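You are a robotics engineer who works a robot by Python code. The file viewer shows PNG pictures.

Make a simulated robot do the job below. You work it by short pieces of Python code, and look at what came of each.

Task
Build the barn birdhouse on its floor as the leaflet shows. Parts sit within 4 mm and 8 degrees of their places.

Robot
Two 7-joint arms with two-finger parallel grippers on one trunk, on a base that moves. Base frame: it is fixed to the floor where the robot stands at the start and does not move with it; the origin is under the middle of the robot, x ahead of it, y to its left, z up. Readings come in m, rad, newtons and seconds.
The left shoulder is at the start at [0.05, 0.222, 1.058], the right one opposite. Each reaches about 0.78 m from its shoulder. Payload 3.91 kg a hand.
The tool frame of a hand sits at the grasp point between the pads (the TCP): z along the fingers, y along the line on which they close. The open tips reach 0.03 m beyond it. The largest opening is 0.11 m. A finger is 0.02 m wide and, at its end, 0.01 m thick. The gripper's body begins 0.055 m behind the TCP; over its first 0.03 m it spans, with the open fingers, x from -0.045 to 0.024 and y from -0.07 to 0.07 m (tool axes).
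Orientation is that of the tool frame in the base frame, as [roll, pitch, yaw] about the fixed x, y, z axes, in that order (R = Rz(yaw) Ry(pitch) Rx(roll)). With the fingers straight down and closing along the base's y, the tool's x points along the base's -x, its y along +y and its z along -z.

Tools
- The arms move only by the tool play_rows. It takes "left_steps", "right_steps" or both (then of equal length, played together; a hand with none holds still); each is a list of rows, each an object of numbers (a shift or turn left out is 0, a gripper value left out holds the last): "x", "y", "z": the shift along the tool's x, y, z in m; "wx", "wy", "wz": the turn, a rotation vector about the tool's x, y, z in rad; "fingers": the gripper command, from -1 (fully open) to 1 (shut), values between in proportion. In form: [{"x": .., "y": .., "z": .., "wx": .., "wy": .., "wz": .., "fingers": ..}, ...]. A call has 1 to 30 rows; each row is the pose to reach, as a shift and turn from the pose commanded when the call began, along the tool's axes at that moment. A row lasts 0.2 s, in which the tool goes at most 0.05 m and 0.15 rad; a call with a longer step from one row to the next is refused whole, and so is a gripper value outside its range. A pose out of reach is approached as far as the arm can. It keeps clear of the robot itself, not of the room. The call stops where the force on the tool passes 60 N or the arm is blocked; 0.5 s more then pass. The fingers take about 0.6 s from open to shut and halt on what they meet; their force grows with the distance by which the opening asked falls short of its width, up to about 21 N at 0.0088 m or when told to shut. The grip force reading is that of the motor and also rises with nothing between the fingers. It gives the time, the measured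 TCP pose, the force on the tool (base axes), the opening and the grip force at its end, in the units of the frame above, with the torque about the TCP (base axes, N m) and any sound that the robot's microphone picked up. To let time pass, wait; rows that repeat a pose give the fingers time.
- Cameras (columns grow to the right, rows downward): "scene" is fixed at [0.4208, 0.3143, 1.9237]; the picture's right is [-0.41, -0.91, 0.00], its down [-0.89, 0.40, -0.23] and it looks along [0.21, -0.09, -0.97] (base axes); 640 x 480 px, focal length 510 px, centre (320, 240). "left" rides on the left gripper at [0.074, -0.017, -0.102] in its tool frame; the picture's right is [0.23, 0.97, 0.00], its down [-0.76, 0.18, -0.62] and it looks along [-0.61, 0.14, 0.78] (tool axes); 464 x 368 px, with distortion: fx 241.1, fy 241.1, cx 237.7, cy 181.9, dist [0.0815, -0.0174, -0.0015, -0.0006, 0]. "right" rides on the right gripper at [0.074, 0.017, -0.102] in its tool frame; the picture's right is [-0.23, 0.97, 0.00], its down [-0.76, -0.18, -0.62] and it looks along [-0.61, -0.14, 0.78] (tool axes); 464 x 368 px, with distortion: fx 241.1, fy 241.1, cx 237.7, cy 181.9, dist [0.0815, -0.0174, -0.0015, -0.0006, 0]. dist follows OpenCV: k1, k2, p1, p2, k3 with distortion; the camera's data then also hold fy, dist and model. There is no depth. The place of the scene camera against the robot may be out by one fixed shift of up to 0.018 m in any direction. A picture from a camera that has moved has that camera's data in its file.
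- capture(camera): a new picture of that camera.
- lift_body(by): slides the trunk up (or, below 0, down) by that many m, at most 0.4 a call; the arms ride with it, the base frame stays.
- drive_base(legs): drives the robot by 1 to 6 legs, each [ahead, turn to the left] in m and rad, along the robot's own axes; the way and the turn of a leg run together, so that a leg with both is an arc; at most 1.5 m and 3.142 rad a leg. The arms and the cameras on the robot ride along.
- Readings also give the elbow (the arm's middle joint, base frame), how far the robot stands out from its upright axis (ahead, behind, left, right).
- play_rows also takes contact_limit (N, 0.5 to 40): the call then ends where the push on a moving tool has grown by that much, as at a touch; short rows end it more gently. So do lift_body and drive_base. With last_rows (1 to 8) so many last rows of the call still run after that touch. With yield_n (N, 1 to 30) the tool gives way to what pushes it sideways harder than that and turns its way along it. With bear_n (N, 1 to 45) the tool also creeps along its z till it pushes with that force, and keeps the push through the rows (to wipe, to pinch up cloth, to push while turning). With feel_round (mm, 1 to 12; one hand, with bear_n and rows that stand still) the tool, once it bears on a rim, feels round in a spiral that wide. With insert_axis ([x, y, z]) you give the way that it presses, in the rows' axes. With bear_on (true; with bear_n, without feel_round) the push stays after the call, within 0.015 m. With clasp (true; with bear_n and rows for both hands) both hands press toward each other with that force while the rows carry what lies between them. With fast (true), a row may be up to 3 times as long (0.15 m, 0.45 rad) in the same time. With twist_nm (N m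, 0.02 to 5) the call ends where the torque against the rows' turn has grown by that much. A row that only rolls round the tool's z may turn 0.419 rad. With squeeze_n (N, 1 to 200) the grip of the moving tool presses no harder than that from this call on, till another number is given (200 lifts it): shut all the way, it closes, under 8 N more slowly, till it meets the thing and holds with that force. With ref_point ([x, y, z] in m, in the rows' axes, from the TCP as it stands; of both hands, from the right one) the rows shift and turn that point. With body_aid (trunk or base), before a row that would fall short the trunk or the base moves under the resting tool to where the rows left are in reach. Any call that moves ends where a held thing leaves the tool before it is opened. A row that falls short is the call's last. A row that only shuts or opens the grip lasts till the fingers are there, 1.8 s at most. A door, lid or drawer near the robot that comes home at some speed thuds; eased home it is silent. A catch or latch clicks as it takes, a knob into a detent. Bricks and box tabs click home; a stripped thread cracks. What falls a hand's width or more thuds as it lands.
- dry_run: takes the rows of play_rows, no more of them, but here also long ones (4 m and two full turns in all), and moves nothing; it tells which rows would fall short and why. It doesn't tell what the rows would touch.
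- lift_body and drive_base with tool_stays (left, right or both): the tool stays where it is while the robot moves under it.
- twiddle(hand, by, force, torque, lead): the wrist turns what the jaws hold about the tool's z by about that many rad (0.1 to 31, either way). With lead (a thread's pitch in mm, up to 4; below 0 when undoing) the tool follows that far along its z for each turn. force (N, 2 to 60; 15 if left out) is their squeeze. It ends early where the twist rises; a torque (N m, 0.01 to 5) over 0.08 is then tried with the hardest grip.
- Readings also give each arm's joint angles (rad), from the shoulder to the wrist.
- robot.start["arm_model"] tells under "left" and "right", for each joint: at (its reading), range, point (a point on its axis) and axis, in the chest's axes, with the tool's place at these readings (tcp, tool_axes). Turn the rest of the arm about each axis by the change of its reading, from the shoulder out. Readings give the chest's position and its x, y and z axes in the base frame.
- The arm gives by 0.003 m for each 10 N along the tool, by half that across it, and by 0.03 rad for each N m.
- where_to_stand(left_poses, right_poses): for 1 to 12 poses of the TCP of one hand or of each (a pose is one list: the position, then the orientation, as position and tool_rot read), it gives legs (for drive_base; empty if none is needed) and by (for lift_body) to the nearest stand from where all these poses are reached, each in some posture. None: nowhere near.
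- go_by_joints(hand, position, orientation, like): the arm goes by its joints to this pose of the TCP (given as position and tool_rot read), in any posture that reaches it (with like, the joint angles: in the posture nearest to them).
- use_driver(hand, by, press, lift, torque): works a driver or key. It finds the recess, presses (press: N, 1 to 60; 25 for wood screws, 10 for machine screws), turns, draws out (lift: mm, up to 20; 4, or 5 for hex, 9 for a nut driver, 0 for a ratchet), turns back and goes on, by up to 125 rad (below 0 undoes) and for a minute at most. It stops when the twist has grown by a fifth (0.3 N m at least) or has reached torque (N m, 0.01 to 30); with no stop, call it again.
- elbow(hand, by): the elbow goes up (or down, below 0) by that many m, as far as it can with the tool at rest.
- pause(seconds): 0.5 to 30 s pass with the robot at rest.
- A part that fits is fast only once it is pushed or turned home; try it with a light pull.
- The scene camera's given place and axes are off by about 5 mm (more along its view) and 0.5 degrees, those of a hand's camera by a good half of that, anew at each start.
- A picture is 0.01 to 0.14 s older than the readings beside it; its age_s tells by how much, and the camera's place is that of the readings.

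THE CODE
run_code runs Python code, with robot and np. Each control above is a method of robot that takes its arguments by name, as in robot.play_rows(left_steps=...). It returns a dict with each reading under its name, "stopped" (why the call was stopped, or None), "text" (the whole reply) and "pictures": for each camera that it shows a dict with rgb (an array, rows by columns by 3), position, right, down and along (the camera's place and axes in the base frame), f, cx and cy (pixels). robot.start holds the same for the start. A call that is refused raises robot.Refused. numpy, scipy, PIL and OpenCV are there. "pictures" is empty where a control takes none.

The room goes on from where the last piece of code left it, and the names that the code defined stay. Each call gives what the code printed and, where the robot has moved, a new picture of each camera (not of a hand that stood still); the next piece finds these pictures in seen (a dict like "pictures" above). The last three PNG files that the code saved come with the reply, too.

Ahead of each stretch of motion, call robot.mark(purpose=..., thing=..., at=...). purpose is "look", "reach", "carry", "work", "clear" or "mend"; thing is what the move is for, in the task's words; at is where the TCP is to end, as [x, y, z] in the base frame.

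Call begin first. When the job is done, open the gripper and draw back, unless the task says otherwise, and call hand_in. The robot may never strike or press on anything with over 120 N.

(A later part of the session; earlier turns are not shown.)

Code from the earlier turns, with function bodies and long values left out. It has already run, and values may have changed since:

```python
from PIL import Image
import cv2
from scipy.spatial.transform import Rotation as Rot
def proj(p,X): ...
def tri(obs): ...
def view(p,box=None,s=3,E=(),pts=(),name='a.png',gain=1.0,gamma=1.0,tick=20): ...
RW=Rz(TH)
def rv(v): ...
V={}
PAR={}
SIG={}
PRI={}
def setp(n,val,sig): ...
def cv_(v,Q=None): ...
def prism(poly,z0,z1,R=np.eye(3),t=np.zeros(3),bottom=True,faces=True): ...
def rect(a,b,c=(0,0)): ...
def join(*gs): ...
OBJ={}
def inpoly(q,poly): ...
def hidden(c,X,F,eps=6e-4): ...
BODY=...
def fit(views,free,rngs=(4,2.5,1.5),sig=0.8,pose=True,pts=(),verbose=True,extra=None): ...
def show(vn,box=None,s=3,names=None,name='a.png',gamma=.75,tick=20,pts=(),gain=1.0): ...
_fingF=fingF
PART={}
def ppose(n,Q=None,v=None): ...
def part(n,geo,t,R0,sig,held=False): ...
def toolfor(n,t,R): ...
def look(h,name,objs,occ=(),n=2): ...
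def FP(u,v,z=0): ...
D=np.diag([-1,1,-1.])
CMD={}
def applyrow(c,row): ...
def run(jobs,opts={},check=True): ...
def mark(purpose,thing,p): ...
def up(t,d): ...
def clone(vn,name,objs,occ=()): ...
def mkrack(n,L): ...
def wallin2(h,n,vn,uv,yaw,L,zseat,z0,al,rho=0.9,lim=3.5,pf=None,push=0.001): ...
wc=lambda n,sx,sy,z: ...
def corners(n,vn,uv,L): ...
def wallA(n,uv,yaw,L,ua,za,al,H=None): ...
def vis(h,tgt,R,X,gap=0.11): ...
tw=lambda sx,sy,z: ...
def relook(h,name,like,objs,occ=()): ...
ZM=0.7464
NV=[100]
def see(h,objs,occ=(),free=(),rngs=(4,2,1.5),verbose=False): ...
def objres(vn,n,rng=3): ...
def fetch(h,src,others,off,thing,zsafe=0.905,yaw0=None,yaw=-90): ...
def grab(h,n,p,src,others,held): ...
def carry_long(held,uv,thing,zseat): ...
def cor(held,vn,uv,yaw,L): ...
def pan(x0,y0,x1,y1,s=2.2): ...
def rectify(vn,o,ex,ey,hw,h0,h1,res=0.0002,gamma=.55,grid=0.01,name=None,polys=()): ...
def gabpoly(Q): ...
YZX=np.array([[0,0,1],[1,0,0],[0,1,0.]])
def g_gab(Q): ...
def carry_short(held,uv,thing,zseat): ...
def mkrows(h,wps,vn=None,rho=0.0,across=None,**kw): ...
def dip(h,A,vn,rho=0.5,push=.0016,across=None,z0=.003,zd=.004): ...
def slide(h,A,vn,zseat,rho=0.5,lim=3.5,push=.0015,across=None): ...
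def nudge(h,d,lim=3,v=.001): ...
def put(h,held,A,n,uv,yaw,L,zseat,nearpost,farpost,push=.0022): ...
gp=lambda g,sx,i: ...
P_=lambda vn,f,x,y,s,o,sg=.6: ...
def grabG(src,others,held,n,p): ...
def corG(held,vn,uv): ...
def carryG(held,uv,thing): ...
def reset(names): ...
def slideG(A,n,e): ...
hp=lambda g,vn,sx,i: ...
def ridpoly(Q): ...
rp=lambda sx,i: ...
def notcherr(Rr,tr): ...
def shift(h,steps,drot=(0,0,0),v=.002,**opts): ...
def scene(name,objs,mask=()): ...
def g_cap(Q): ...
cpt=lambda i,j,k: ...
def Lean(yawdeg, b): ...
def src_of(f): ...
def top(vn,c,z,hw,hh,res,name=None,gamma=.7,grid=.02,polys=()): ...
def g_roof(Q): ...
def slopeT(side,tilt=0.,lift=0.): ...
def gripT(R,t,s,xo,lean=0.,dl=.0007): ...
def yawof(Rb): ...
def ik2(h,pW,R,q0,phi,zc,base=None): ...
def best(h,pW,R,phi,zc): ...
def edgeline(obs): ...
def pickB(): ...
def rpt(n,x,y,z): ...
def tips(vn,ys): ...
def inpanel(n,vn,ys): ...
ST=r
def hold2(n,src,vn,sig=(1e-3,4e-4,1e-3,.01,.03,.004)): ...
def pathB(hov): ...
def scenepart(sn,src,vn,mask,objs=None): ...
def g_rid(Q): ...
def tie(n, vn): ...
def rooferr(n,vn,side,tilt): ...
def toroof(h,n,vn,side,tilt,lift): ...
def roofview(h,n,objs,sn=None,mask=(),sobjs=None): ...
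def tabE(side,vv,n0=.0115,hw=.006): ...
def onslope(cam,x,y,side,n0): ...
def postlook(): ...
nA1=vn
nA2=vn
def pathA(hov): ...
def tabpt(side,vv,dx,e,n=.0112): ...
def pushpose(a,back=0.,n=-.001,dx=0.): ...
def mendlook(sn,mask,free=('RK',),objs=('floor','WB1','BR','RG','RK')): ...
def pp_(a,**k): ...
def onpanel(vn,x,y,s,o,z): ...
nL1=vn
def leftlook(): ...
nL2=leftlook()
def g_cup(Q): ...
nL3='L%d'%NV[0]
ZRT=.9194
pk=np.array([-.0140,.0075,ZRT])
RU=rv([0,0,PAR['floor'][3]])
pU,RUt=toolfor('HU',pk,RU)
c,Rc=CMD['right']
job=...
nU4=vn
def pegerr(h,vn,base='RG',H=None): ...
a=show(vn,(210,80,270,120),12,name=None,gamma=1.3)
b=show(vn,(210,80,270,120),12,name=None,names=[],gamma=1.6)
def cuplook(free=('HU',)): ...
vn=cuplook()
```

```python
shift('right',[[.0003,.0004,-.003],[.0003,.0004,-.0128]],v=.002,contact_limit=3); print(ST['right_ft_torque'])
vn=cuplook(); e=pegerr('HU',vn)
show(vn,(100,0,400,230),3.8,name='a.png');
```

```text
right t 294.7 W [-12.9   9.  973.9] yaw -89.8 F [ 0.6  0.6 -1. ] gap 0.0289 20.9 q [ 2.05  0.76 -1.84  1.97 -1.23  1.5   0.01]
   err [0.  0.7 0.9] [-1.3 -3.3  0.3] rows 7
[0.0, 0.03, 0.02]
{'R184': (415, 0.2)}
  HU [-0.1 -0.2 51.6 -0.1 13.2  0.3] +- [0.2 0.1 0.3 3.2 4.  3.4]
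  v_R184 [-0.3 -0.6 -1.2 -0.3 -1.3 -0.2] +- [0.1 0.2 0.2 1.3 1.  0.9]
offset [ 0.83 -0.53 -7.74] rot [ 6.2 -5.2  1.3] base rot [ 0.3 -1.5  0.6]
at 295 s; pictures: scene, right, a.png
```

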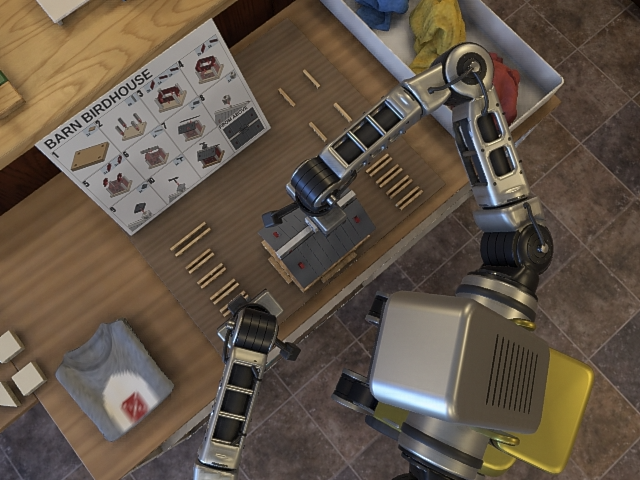

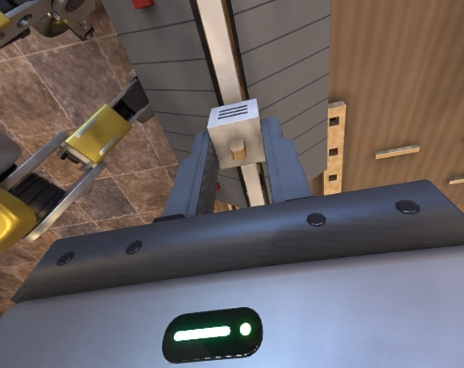

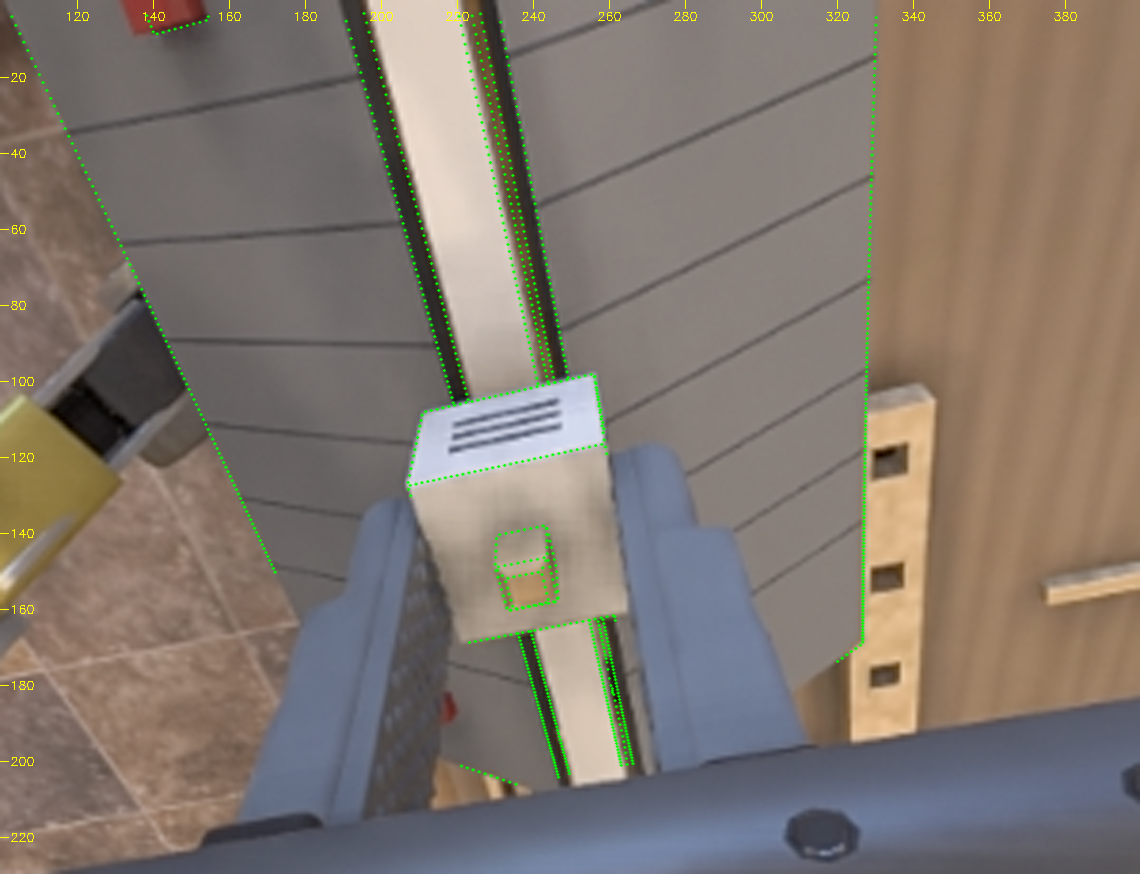

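```python
mark('mend','ridge and roof',CMD['right'][0]+[.0037,.0023,0])
shift('right',[[.0037,.0023,0]],v=.001,contact_limit=5); print(ST['right_ft_torque'])
mU=[[(258,200),(290,165),(330,140),(345,185),(350,222),(328,236),(300,205),(278,226),(260,226)]]
def roofcheck(sn,mask,d=(0,0,0),hand=None):
    for k in('RG','RF','RK'): PAR[k][:3]+=d; PRI[k]=PAR[k].copy(); SIG[k][:]=[.002,.002,.0003,.002,.004,.015]
    SIG['RG'][4]=.02
    scene(sn,['floor','RG','RF','RK'],mask); V[sn]['occ']=['GL','GR']
    fit([sn]+([hand] if hand else []),['RG','RF','RK'],rngs=(3,2,1.5),verbose=2)
    for k,s_ in(('RF',-1),('RK',1)):
        R,t=ppose(k); R0,t0=slopeT(s_); print(k,'off W',((t-t0)*1000).round(1),'rot',(Rot.from_matrix(R@R0.T).as_rotvec()*1000).round(1))
    print('RG off',((PAR['RG'][:3]-FP(0,0,.1214))*1000).round(1))
NV[0]+=1; vn='R%d'%NV[0]; look('right',vn,['RG','RF','RK','HU'],n=4); setp('v_'+vn,[0,-.0003,-.0007,0,0,0],[.001,.001,.0007]+[.0015]*3)
roofcheck('S28',mU,(.003,.0015,0),vn); e=pegerr('HU',vn)
show(vn,(100,0,400,230),3.8,name='a.png'); show('S28',(245,160,380,300),7,name='c.png');
```

```text
right t 296.0 W [ -9.2  11.  974.3] yaw -89.8 F [-0.5  0.3 -0.5] gap 0.0289 20.7 q [ 2.05  0.76 -1.84  1.96 -1.23  1.5   0.  ]
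   err [0.1 0.4 1.3] [-1.3 -3.3  0.3] rows 5
[0.0, 0.02, -0.01]
{'S28': (208, 0.11), 'R185': (402, 0.14)}
  RG [ -9.7   9.2 887.6   0.2   4.1   1.5] +- [ 0.6  0.6  0.3  2.  18.3  3.3]
  RF [-49.1   9.4 880.8  -2.8   5.5   2.3] +- [0.2 0.2 0.3 1.8 2.4 1.8]
  RK [ 27.6   7.5 881.4  -0.4   1.    1.6] +- [0.2 0.2 0.3 1.8 3.  2.2]
  v_R185 [-0.3 -0.2 -1.3  0.2  0.9  0.1] +- [0.2 0.3 0.4 1.4 1.3 1.4]
RF off W [-2.3  0.8 -1.1] rot [-2.8  7.2  2.3]
RK off W [ 0.8 -1.2 -0.5] rot [-0.4  1.   1.6]
RG off [ 0.2  0.6 -0.1]
offset [ 0.25  0.3  -7.64] rot [ 6.7 -3.   1.1] base rot [0.2 4.1 2.7]
at 296 s; pictures: scene, right, a.png, c.png
```

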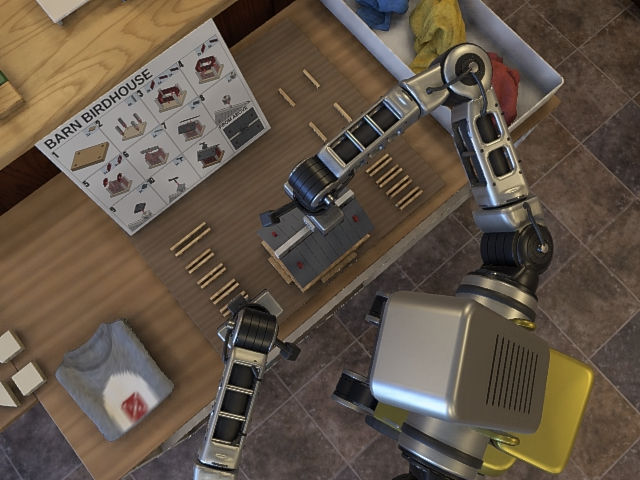

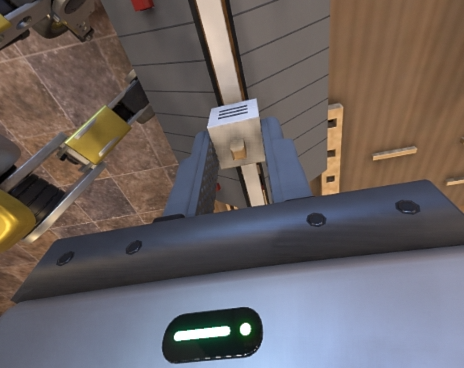

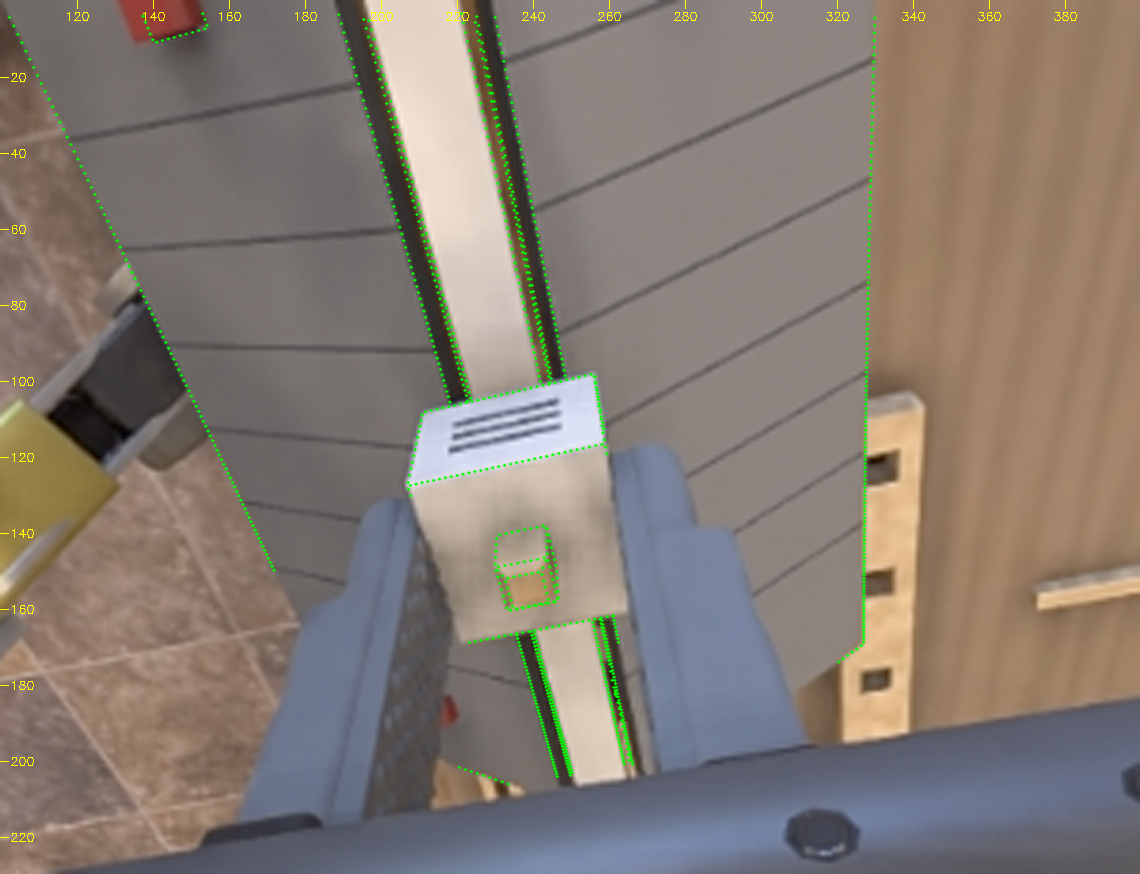

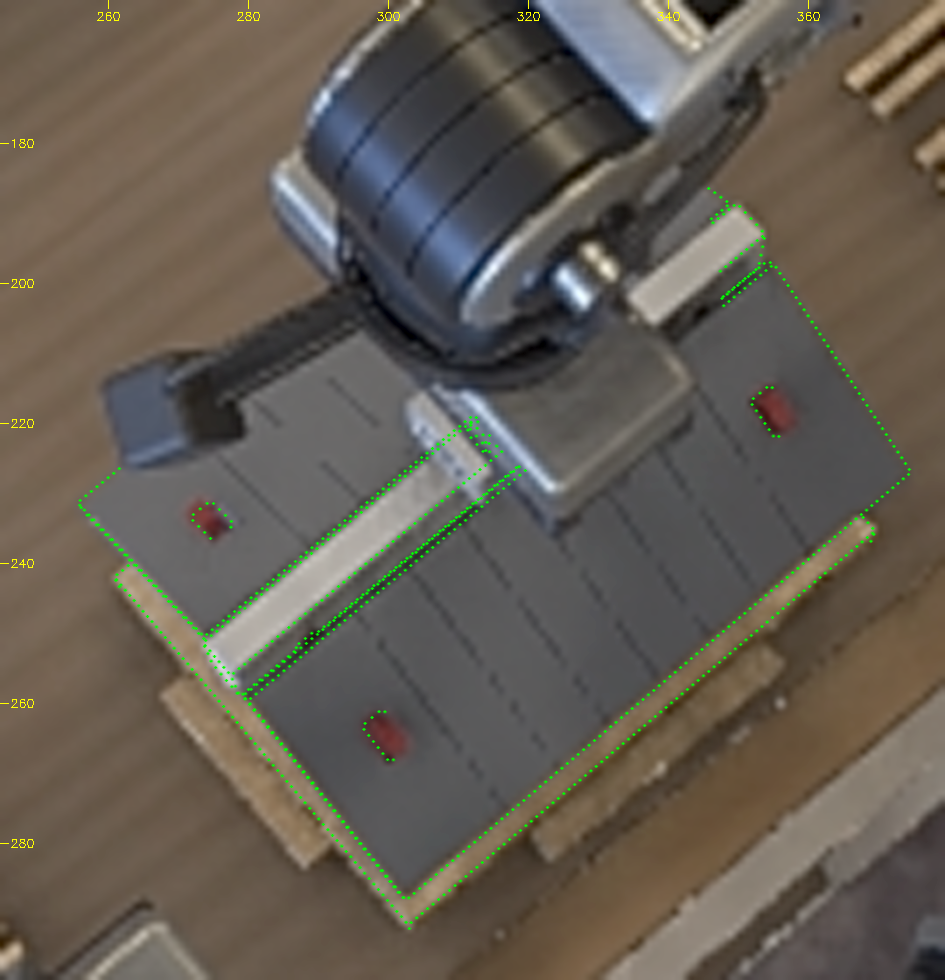

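```python
vc=np.array([.101,-.2915,.78])
good=[]
for n_ in V:
    if n_[0]=='R' and n_[1:].isdigit() and 'v_'+n_ in PAR:
        cam=cv_(V[n_]); X=np.array([vc+[a,0,b] for a,b in[(-.03,.012),(.03,.012),(0,-.015)]])
        if ((X-cam['position'])@cam['along']).min()<.03: continue
        q=proj(cam,X); ok=(q[:,0]>0)&(q[:,0]<463)&(q[:,1]>0)&~inpoly(q,BODY['right'])&~hidden(cam['position'],X,_fingF(V[n_]))
        d=vc-cam['position']
        if ok.sum()>=2 and np.linalg.norm(d)<.3: good.append((n_,int(ok.sum()),round(np.linalg.norm(d),3),round(abs(d[1])/np.linalg.norm(d),2)))
print(good)
ims=[rectify(n_,[.101,-.2895,.76],[1,0,0],[0,0,1],.045,-.012,.055,res=.00016,gamma=.5) for n_ in['R178','R25','R5','R122']]
Image.fromarray(np.vstack([np.hstack(ims[:2]),np.hstack(ims[2:])])).save('a.png')
a=view(cv_(V[nA2]),(385,60,464,190),7,name=None,gamma=.6); b=view(cv_(V[nA1]),(385,60,464,190),7,name=None,gamma=.6); Image.fromarray(np.hstack([a,b])).save('b.png')
view(cv_(V[nL2]),(190,175,270,235),10,name='c.png',gamma=.55);
```

```text
[('R6', 2, np.float64(0.287), np.float64(0.75)), ('R11', 3, np.float64(0.255), np.float64(0.65)), ('R12', 3, np.float64(0.255), np.float64(0.65)), ('R20', 2, np.float64(0.207), np.float64(0.33)), ('R21', 2, np.float64(0.206), np.float64(0.33)), ('R129', 3, np.float64(0.286), np.float64(0.03)), ('R148', 3, np.float64(0.287), np.float64(0.04)), ('R178', 2, np.float64(0.195), np.float64(0.55))]
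at 296 s; pictures: a.png, b.png, c.png
```

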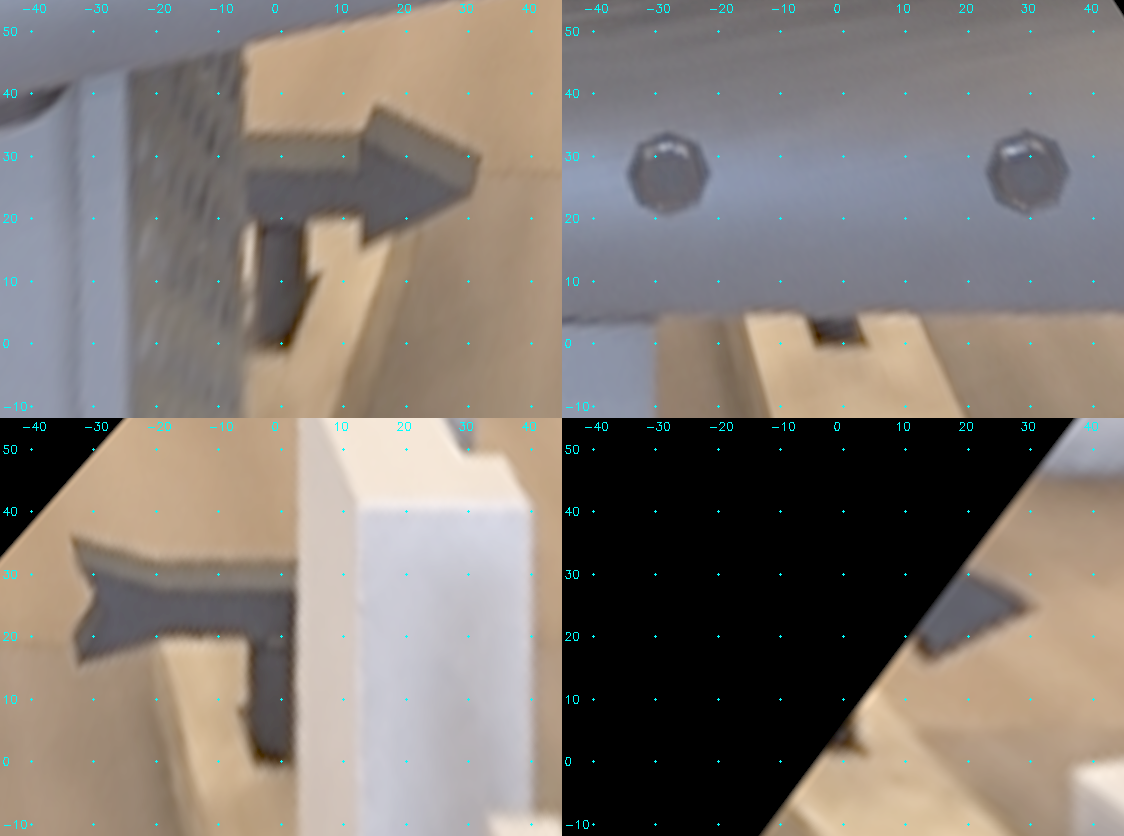

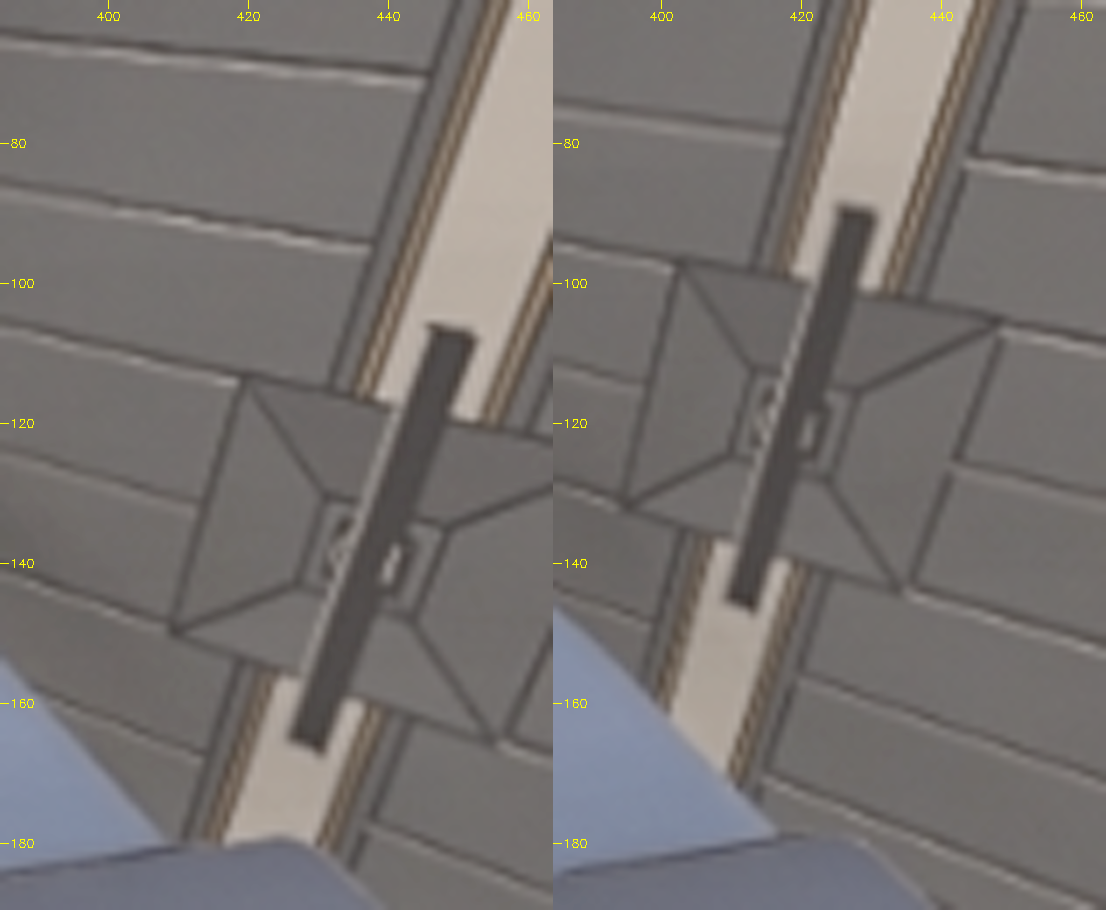

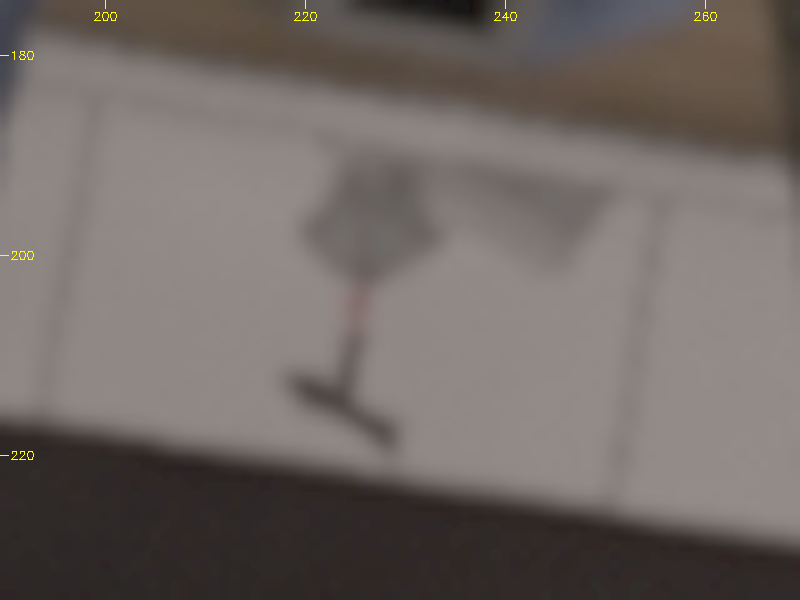

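```python
X10,res=tri([(cv_(V['S27']),173,178.5),(cv_(V[nL2]),224,214.5)]); print(X10,res)
Xf,res=tri([(cv_(V['S27']),203.3,143.5),(cv_(V['L147']),*proj(cv_(V['L147']),[.33+.1-45*.0003,.12+.2-982*.0003,ZM])[0])]); print(Xf,res)
cands=[]
for X in(X10,Xf):
  L_=[]
  for n_ in V:
    if n_[0] in 'RL' and n_[1:].isdigit() and 'v_'+n_ in PAR:
        cam=cv_(V[n_]); h_=V[n_]['cam']; d=X-cam['position']
        if d@cam['along']<.05: continue
        XX=np.array([X+[0,a,0] for a in(-.012,.012)]); q=proj(cam,XX)
        if ((q[:,0]>0)&(q[:,0]<463)&(q[:,1]>0)&~inpoly(q,BODY[h_])&~hidden(cam['position'],XX,_fingF(V[n_]))).all(): L_.append((round(np.linalg.norm(q[0]-q[1])*(1.5 if h_=='right' else 1),1),n_))
  L_.sort(reverse=True); print(L_[:8]); cands.append(L_)
rows_=[]
for X,L_ in zip((X10,Xf),cands):
    rows_.append(np.hstack([rectify(n_,X,[0,-1,0],[.87,0,.5],.022,-.024,.014,res=.00015,gamma=.55,grid=1) for n_ in [a[1] for a in L_[:3]]+['S27']]))
Image.fromarray(np.vstack(rows_)).save('a.png')
```

```text
[0.3062 0.1701 0.7926] [array([ 0.1, -0.1]), array([0.2, 0. ])]
[0.3139 0.0704 0.8286] [array([-1.3,  0. ]), array([-2.5, -2. ])]
[(np.float64(43.8), 'R32'), (np.float64(13.6), 'L176')]
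[(np.float64(44.4), 'R32'), (np.float64(25.0), 'L147')]
at 296 s; pictures: a.png
```

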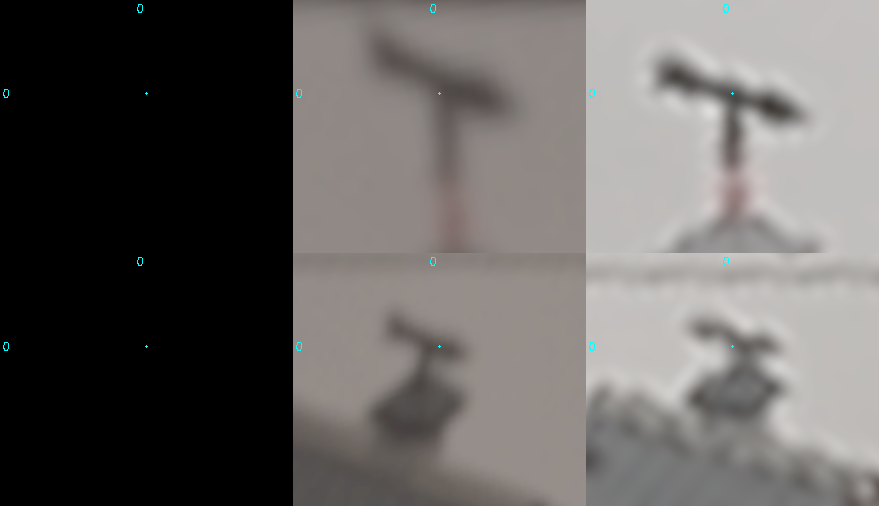

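```python
setp('van_d',[.002,.003,.0038,.0125,.009,.0305,.019,.0315,.0085,.028,.036],[.0005,.0005,.001,.002,.0015,.002,.003,.002,.0015,.002,0])
def vanpoly(Q):
    t,s,h,hb,hh,ht,tb,te,th,tn,Ls=Q['van_d']
    half=np.array([[hb,hh],[hb,h],[-tb,h],[-te,th]]); return np.concatenate([[[ht,0]],half,[[-tn,0]],half[::-1]*[1,-1]])
def g_van(Q):
    t,s,h,hb,hh,ht,tb,te,th,tn,Ls=Q['van_d']
    return join(prism(vanpoly(Q),-t,t,YZX),prism(rect(s,s),-Ls,-.003))
print(YZX)
part('VA',g_van,[.101,-.2915,.784],np.eye(3),[.002,.002,.002,.05,.05,.05])
ZH=.760
OBJ['holder']=lambda Q,v:prism(rect(.0145,.1215,(.1015,-.1915)),ZM,ZH)
VV=[]
for n_ in['R178','R148','R5','R20']:
    clone(n_,n_+'v',['VA'],['holder']); SIG['v_'+n_+'v'][:]=[3e-4]*3+[1e-3]*3; VV.append(n_+'v')
V['R5v']['mask']=[[(30,150),(60,128),(110,100),(130,200)]]
fit(VV,['VA','van_d'],rngs=(3,2,1.5,1.5),verbose=1)
ims=[]
for n_ in VV:
    q=proj(cv_(V[n_]),PAR['VA'][:3])[0]; ims.append(cv2.resize(show(n_,(q[0]-45,q[1]-45,q[0]+45,q[1]+45),6,name=None,gamma=.5),(540,540)))
Image.fromarray(np.vstack([np.hstack(ims[:2]),np.hstack(ims[2:])])).save('a.png')
mark('carry','cupola',CMD['right'][0]+[.0007,0,-.0014])
shift('right',[[.0007,0,-.0014]],v=.001,contact_limit=2.5)
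vn=cuplook(); e=pegerr('HU',vn)
```

```text
[[0. 0. 1.]
 [1. 0. 0.]
 [0. 1. 0.]]
{'R178v': (18, 0.36), 'R148v': (6, 0.4), 'R5v': (13, 0.16), 'R20v': (41, 0.52)}
  VA [ 100.6 -291.2  784.9    7.7   39.   -40.9] +- [ 0.2  0.3  0.5 16.4 11.5 11.5]
  van_d [ 1.2  2.9  3.6 12.4 10.3 30.9 19.  31.5  8.5 28.  36. ] +- [0.1 0.1 0.4 0.5 0.7 1.6 3.  2.  1.5 2.  0. ]
  v_R20v [-0.2  0.9  0.7 -0.   0.2  0.1] +- [0.3 0.2 0.3 1.  1.  1. ]
right t 296.8 W [-10.8   9.2 971. ] yaw -89.8 F [-1.1  0.2  1. ] gap 0.0289 20.8 q [ 2.04  0.76 -1.84  1.96 -1.24  1.5   0.  ]
   err [-2.2 -1.4 -0.6] [-1.3 -3.3  0.3] rows 2
{'R186': (374, 0.14)}
  HU [-0.1 -0.2 51.5  0.3 13.9 -0.1] +- [0.2 0.1 0.3 3.3 4.  3.4]
  v_R186 [ 0.7  0.2  0.3 -0.   1.7 -1.3] +- [0.1 0.2 0.2 1.3 0.9 0.9]
offset [ 0.22  0.32 -9.18] rot [ 7.  -0.9  0.1] base rot [0.2 4.1 2.7]
at 297 s; pictures: scene, a.png
```

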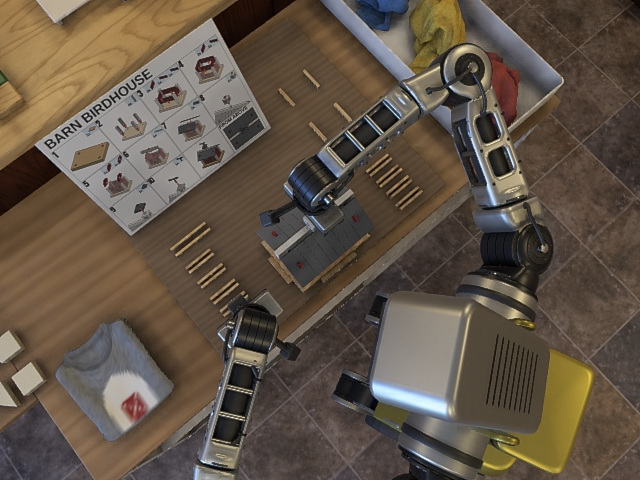

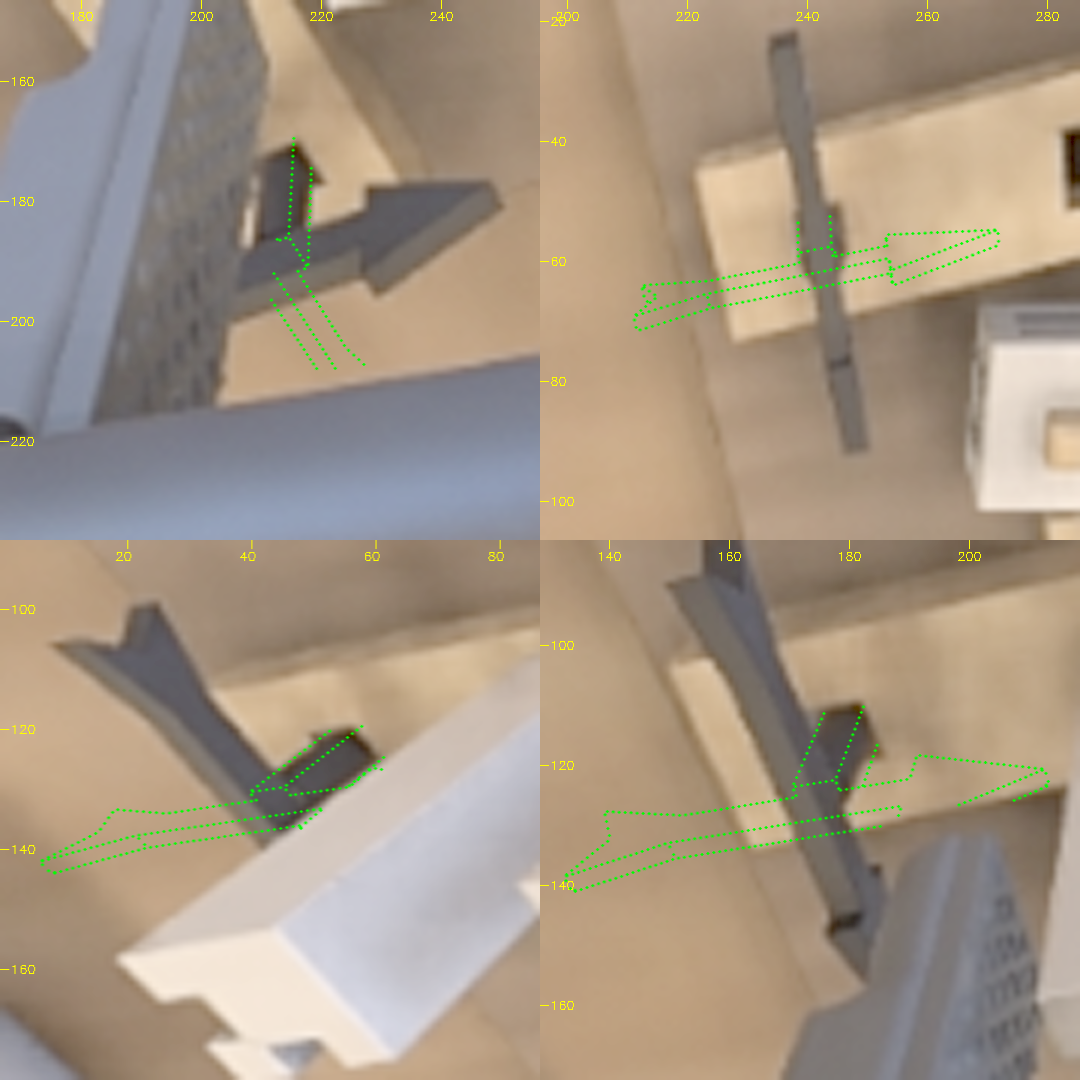

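```python
XZY=np.array([[1,0,0],[0,0,-1],[0,1,0.]])
def g_van(Q):
    t,s,h,hb,hh,ht,tb,te,th,tn,Ls=Q['van_d']
    return join(prism(vanpoly(Q),-t,t,XZY),prism(rect(s,s),-Ls,-.003))
part('VA',g_van,[.101,-.2915,.784],np.eye(3),[.002,.002,.002,.05,.05,.05]); reset(['van_d']+['v_'+n_ for n_ in VV])
fit(VV,['VA','van_d'],rngs=(3,2,1.5,1.5),verbose=1)
ims=[]
for n_ in VV:
    q=proj(cv_(V[n_]),PAR['VA'][:3])[0]; ims.append(cv2.resize(show(n_,(q[0]-45,q[1]-45,q[0]+45,q[1]+45),6,name=None,gamma=.5),(540,540)))
Image.fromarray(np.vstack([np.hstack(ims[:2]),np.hstack(ims[2:])])).save('a.png')
# the cap's in-hand pose from the latest left pictures
for n_ in(nL1,nL3): clone(n_,n_+'h',['HC'])
print(PAR['HC']*1000,SIG['HC']*1000); fit([nL1+'h',nL3+'h'],['HC'],rngs=(2,1.5),verbose=1)
Rh,th_=ppose('HC'); print(np.degrees(Rot.from_matrix(D@Rh).as_rotvec()))
show(nL3+'h',(180,90,300,200),8,name='b.png',gamma=.5);
```

```text
{'R178v': (64, 0.1), 'R148v': (36, 0.28), 'R5v': (71, 0.06), 'R20v': (95, 0.1)}
  VA [  99.5 -291.1  784.6   21.1  -10.9    8. ] +- [ 0.3  0.3  0.4 10.1  6.8  4.1]
  van_d [ 2.3  2.9  4.  14.4  8.9 32.3 17.8 31.5  8.  27.1 36. ] +- [0.  0.1 0.1 0.3 0.3 0.4 0.4 0.3 0.2 0.5 0. ]
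  v_R20v [ 0.2  1.2  0.7  0.2 -0.1  0.3] +- [0.2 0.2 0.3 1.  1.  1. ]
[-0.028   0.3021 37.0409  2.0789 24.517  -1.0532] [ 1.   0.3  1.   4.  10.   4. ]
{'L174h': (152, 0.27), 'L179h': (151, 0.44)}
  HC [ 0.7  0.2 35.9 -0.8 22.7 -1. ] +- [0.2 0.1 0.2 3.  4.2 2.6]
  v_L179h [ 1.  -1.8 -4.3  0.9  0.5 -0.6] +- [0.2 0.2 0.2 0.6 0.6 0.6]
[ 0.0387 18.3134  0.0642]
at 297 s; pictures: a.png, b.png
```

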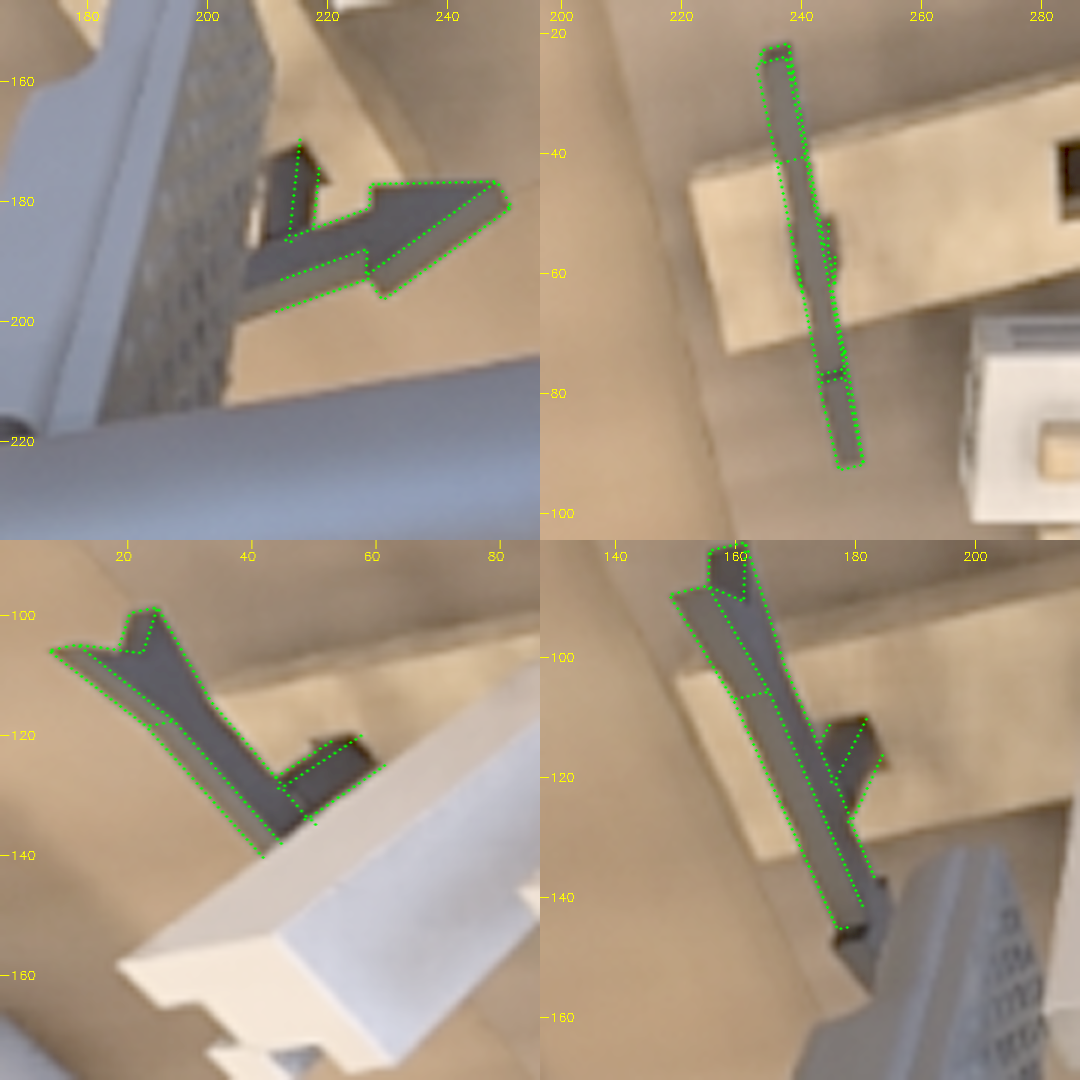

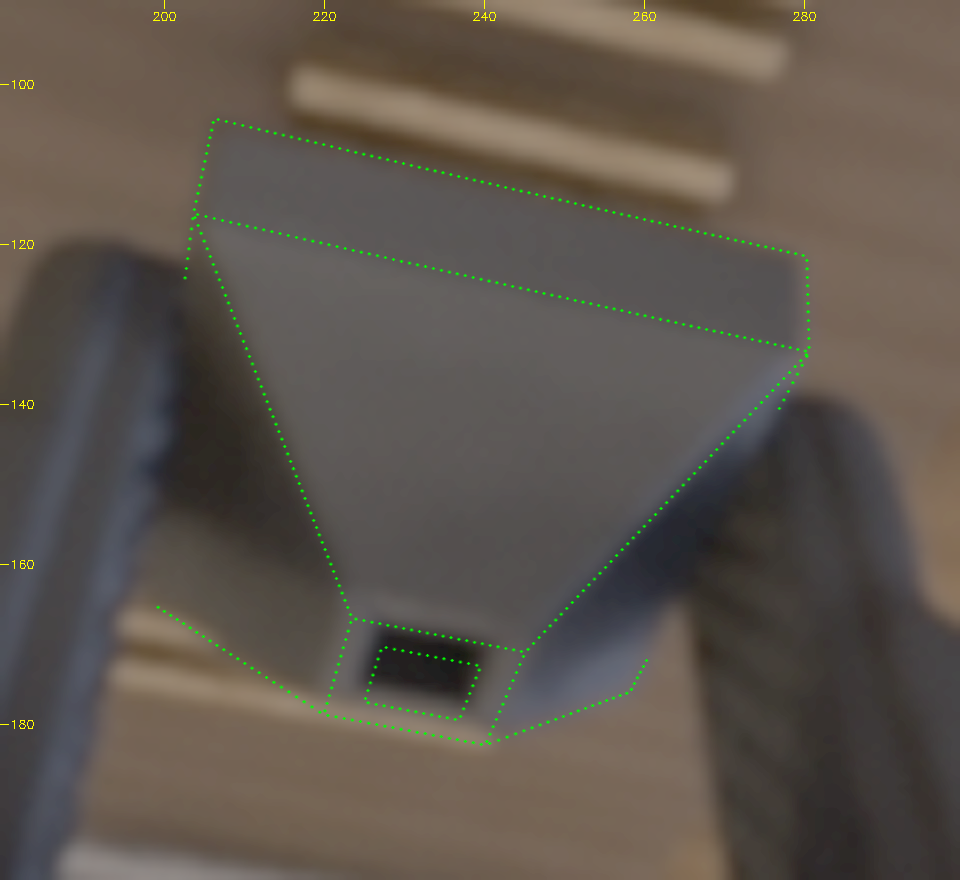

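```python
ims=[show(n_,(190,95,290,195),5,names=['HC'],name=None,gamma=.5) for n_ in['L146','L147',nL3]]
Image.fromarray(np.hstack(ims)).save('a.png'); print([(n_,V[n_]['gap'],V[n_]['P0'].round(3)) for n_ in['L144','L145','L146','L147']],SIG['cap_d']*1000)
for n_ in['L146','L147',nL1,nL3]:
    clone(n_,'tmpc',['HC']); setp('HC',[0,.0003,.0365,0,.0,0],[.002,.0004,.002,.004,.08,.004])
    fit(['tmpc'],['HC'],rngs=(4,3,2,1.5),verbose=0); Rh,th_=ppose('HC'); print(n_,(PAR['HC']*1000).round(1),np.degrees(Rot.from_matrix(D@Rh).as_rotvec()).round(1),objres('tmpc','HC'))
show('tmpc',(180,90,300,200),8,name='b.png',gamma=.5);
```

```text
[('L144', 0.056, array([0.219, 0.217, 0.791])), ('L145', 0.056, array([0.219, 0.216, 0.781])), ('L146', 0.0416, array([0.219, 0.216, 0.782])), ('L147', 0.0416, array([0.169, 0.211, 0.954]))] [3.  3.  3.  5.  0.2]
L146 [ 0.4  0.2 36.  -1.3 19.4 -1. ] [ 0.1 18.1  0.1] (155, 0.34)
L147 [ 0.   0.4 37.1  1.1 33.8 -1.7] [-0.1 18.9  0.1] (159, 0.19)
L174 [ 0.5  0.3 36.2 -0.6 28.  -2.4] [ 0.  18.6  0.1] (158, 0.32)
L179 [ 1.   0.2 35.8 -1.3 31.2  0.6] [ 0.1 18.8 -0. ] (160, 0.37)
at 297 s; pictures: a.png, b.png
```

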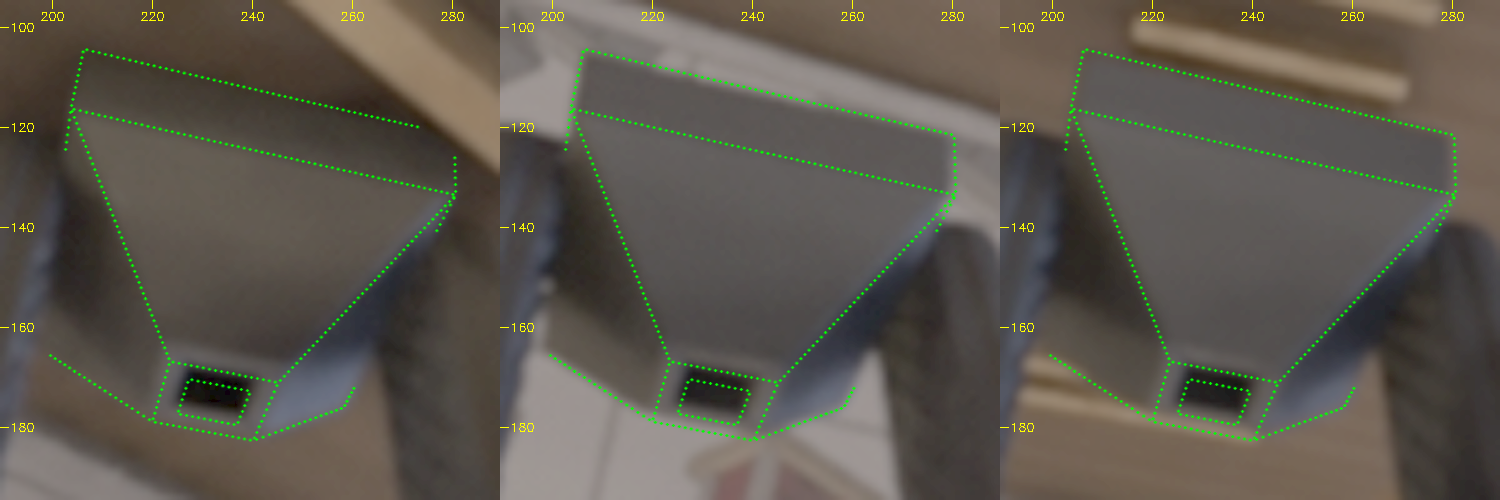

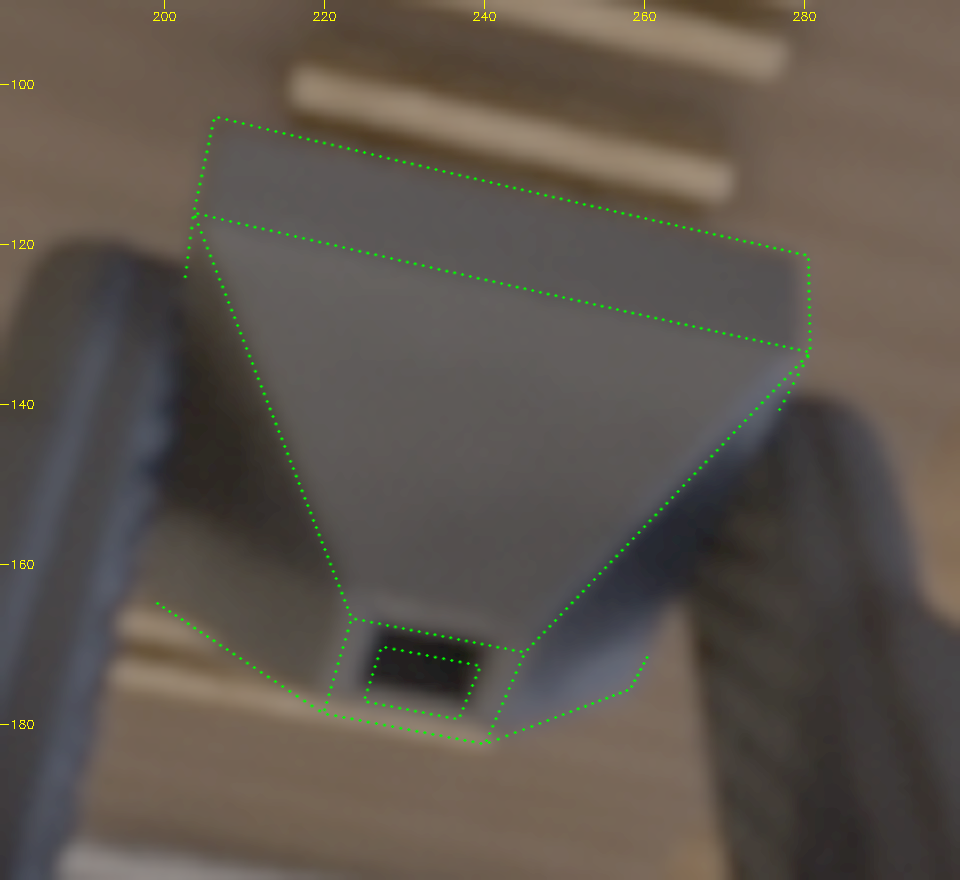

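```python
print([(n_,V[n_]['gap']) for n_ in['L133','L135','L141','L142','R126']],[ (n_,V[n_]['gap']) for n_ in V if n_[0]=='L' and n_[1:].isdigit() and V[n_]['gap']<.02][:6])
R146=V['L146']['R0']; Rh0=R146.T@rv([0,0,np.arctan2(-R146[1,0],-R146[0,0])]); print(np.degrees(Rot.from_matrix(D@Rh0).as_rotvec()), np.degrees(Rot.from_matrix(D@PART['HC']['R0']).as_rotvec()))
print(PAR['v_L146']*1000,V['L146']['P0'],PAR['v_L145']*1000, V['L145']['objs'])
for a_ in(.0211,.02135,.0215):
    setp('HC',[0,.0003,.0365,0,.0,0],[.002,.0004,.002,.004,.006,.004]); setp('cap_d',[a_,.0093,.006,.0262,.0035],[0,.002,.002,.003,.0002])
    L_=[clone(n_,n_+'h',['HC']) for n_ in['L146','L147',nL1,nL3]]
    fit(L_,['HC','cap_d'],rngs=(3,2,1.5),verbose=0); print(a_,(PAR['HC']*1000).round(1),(PAR['cap_d']*1000).round(1),[objres(n_,'HC') for n_ in L_])
    R_,t_=ppose('HC'); print('  bottom z at pick',(V['L146']['P0']+R146@t_).round(4))
show(nL3+'h',(180,90,300,200),8,name='b.png',gamma=.5);
```

```text
[('L133', 0.0056), ('L135', 0.0053), ('L141', 0.0108), ('L142', 0.0108), ('R126', 0.0051)] [('L8', 0.0054), ('L9', 0.0054), ('L10', 0.0054), ('L11', 0.0054), ('L102', 0.0055), ('L103', 0.0055)]
[ 0.1155 17.0333  0.0173] [ 0.     17.0151  0.    ]
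[-0.6375  0.4817 -0.6856 -0.1185  0.0585  0.031 ] [0.2185 0.216  0.7819] [-1.9729 -0.4212 -0.655   0.0316 -0.067   0.2308] ['CAP']
0.0211 [ 0.3  0.3 36.6 -0.4 19.7 -2.5] [21.1  9.9  7.  26.1  3.9] [(155, 0.32), (161, 0.26), (159, 0.19), (158, 0.24)]
  bottom z at pick [0.2276 0.2211 0.7468]
0.02135 [-0.5  0.5 38.   0.  20.1 -2.2] [21.4  9.9  7.1 26.3  3.9] [(156, 0.31), (162, 0.26), (161, 0.2), (160, 0.25)]
  bottom z at pick [0.2286 0.2218 0.7457]
0.0215 [-0.9  0.6 38.9  0.2 20.3 -2.1] [21.5 10.   7.1 26.5  4. ] [(156, 0.32), (162, 0.26), (161, 0.2), (160, 0.25)]
  bottom z at pick [0.2292 0.2222 0.745 ]
at 297 s; pictures: b.png
```

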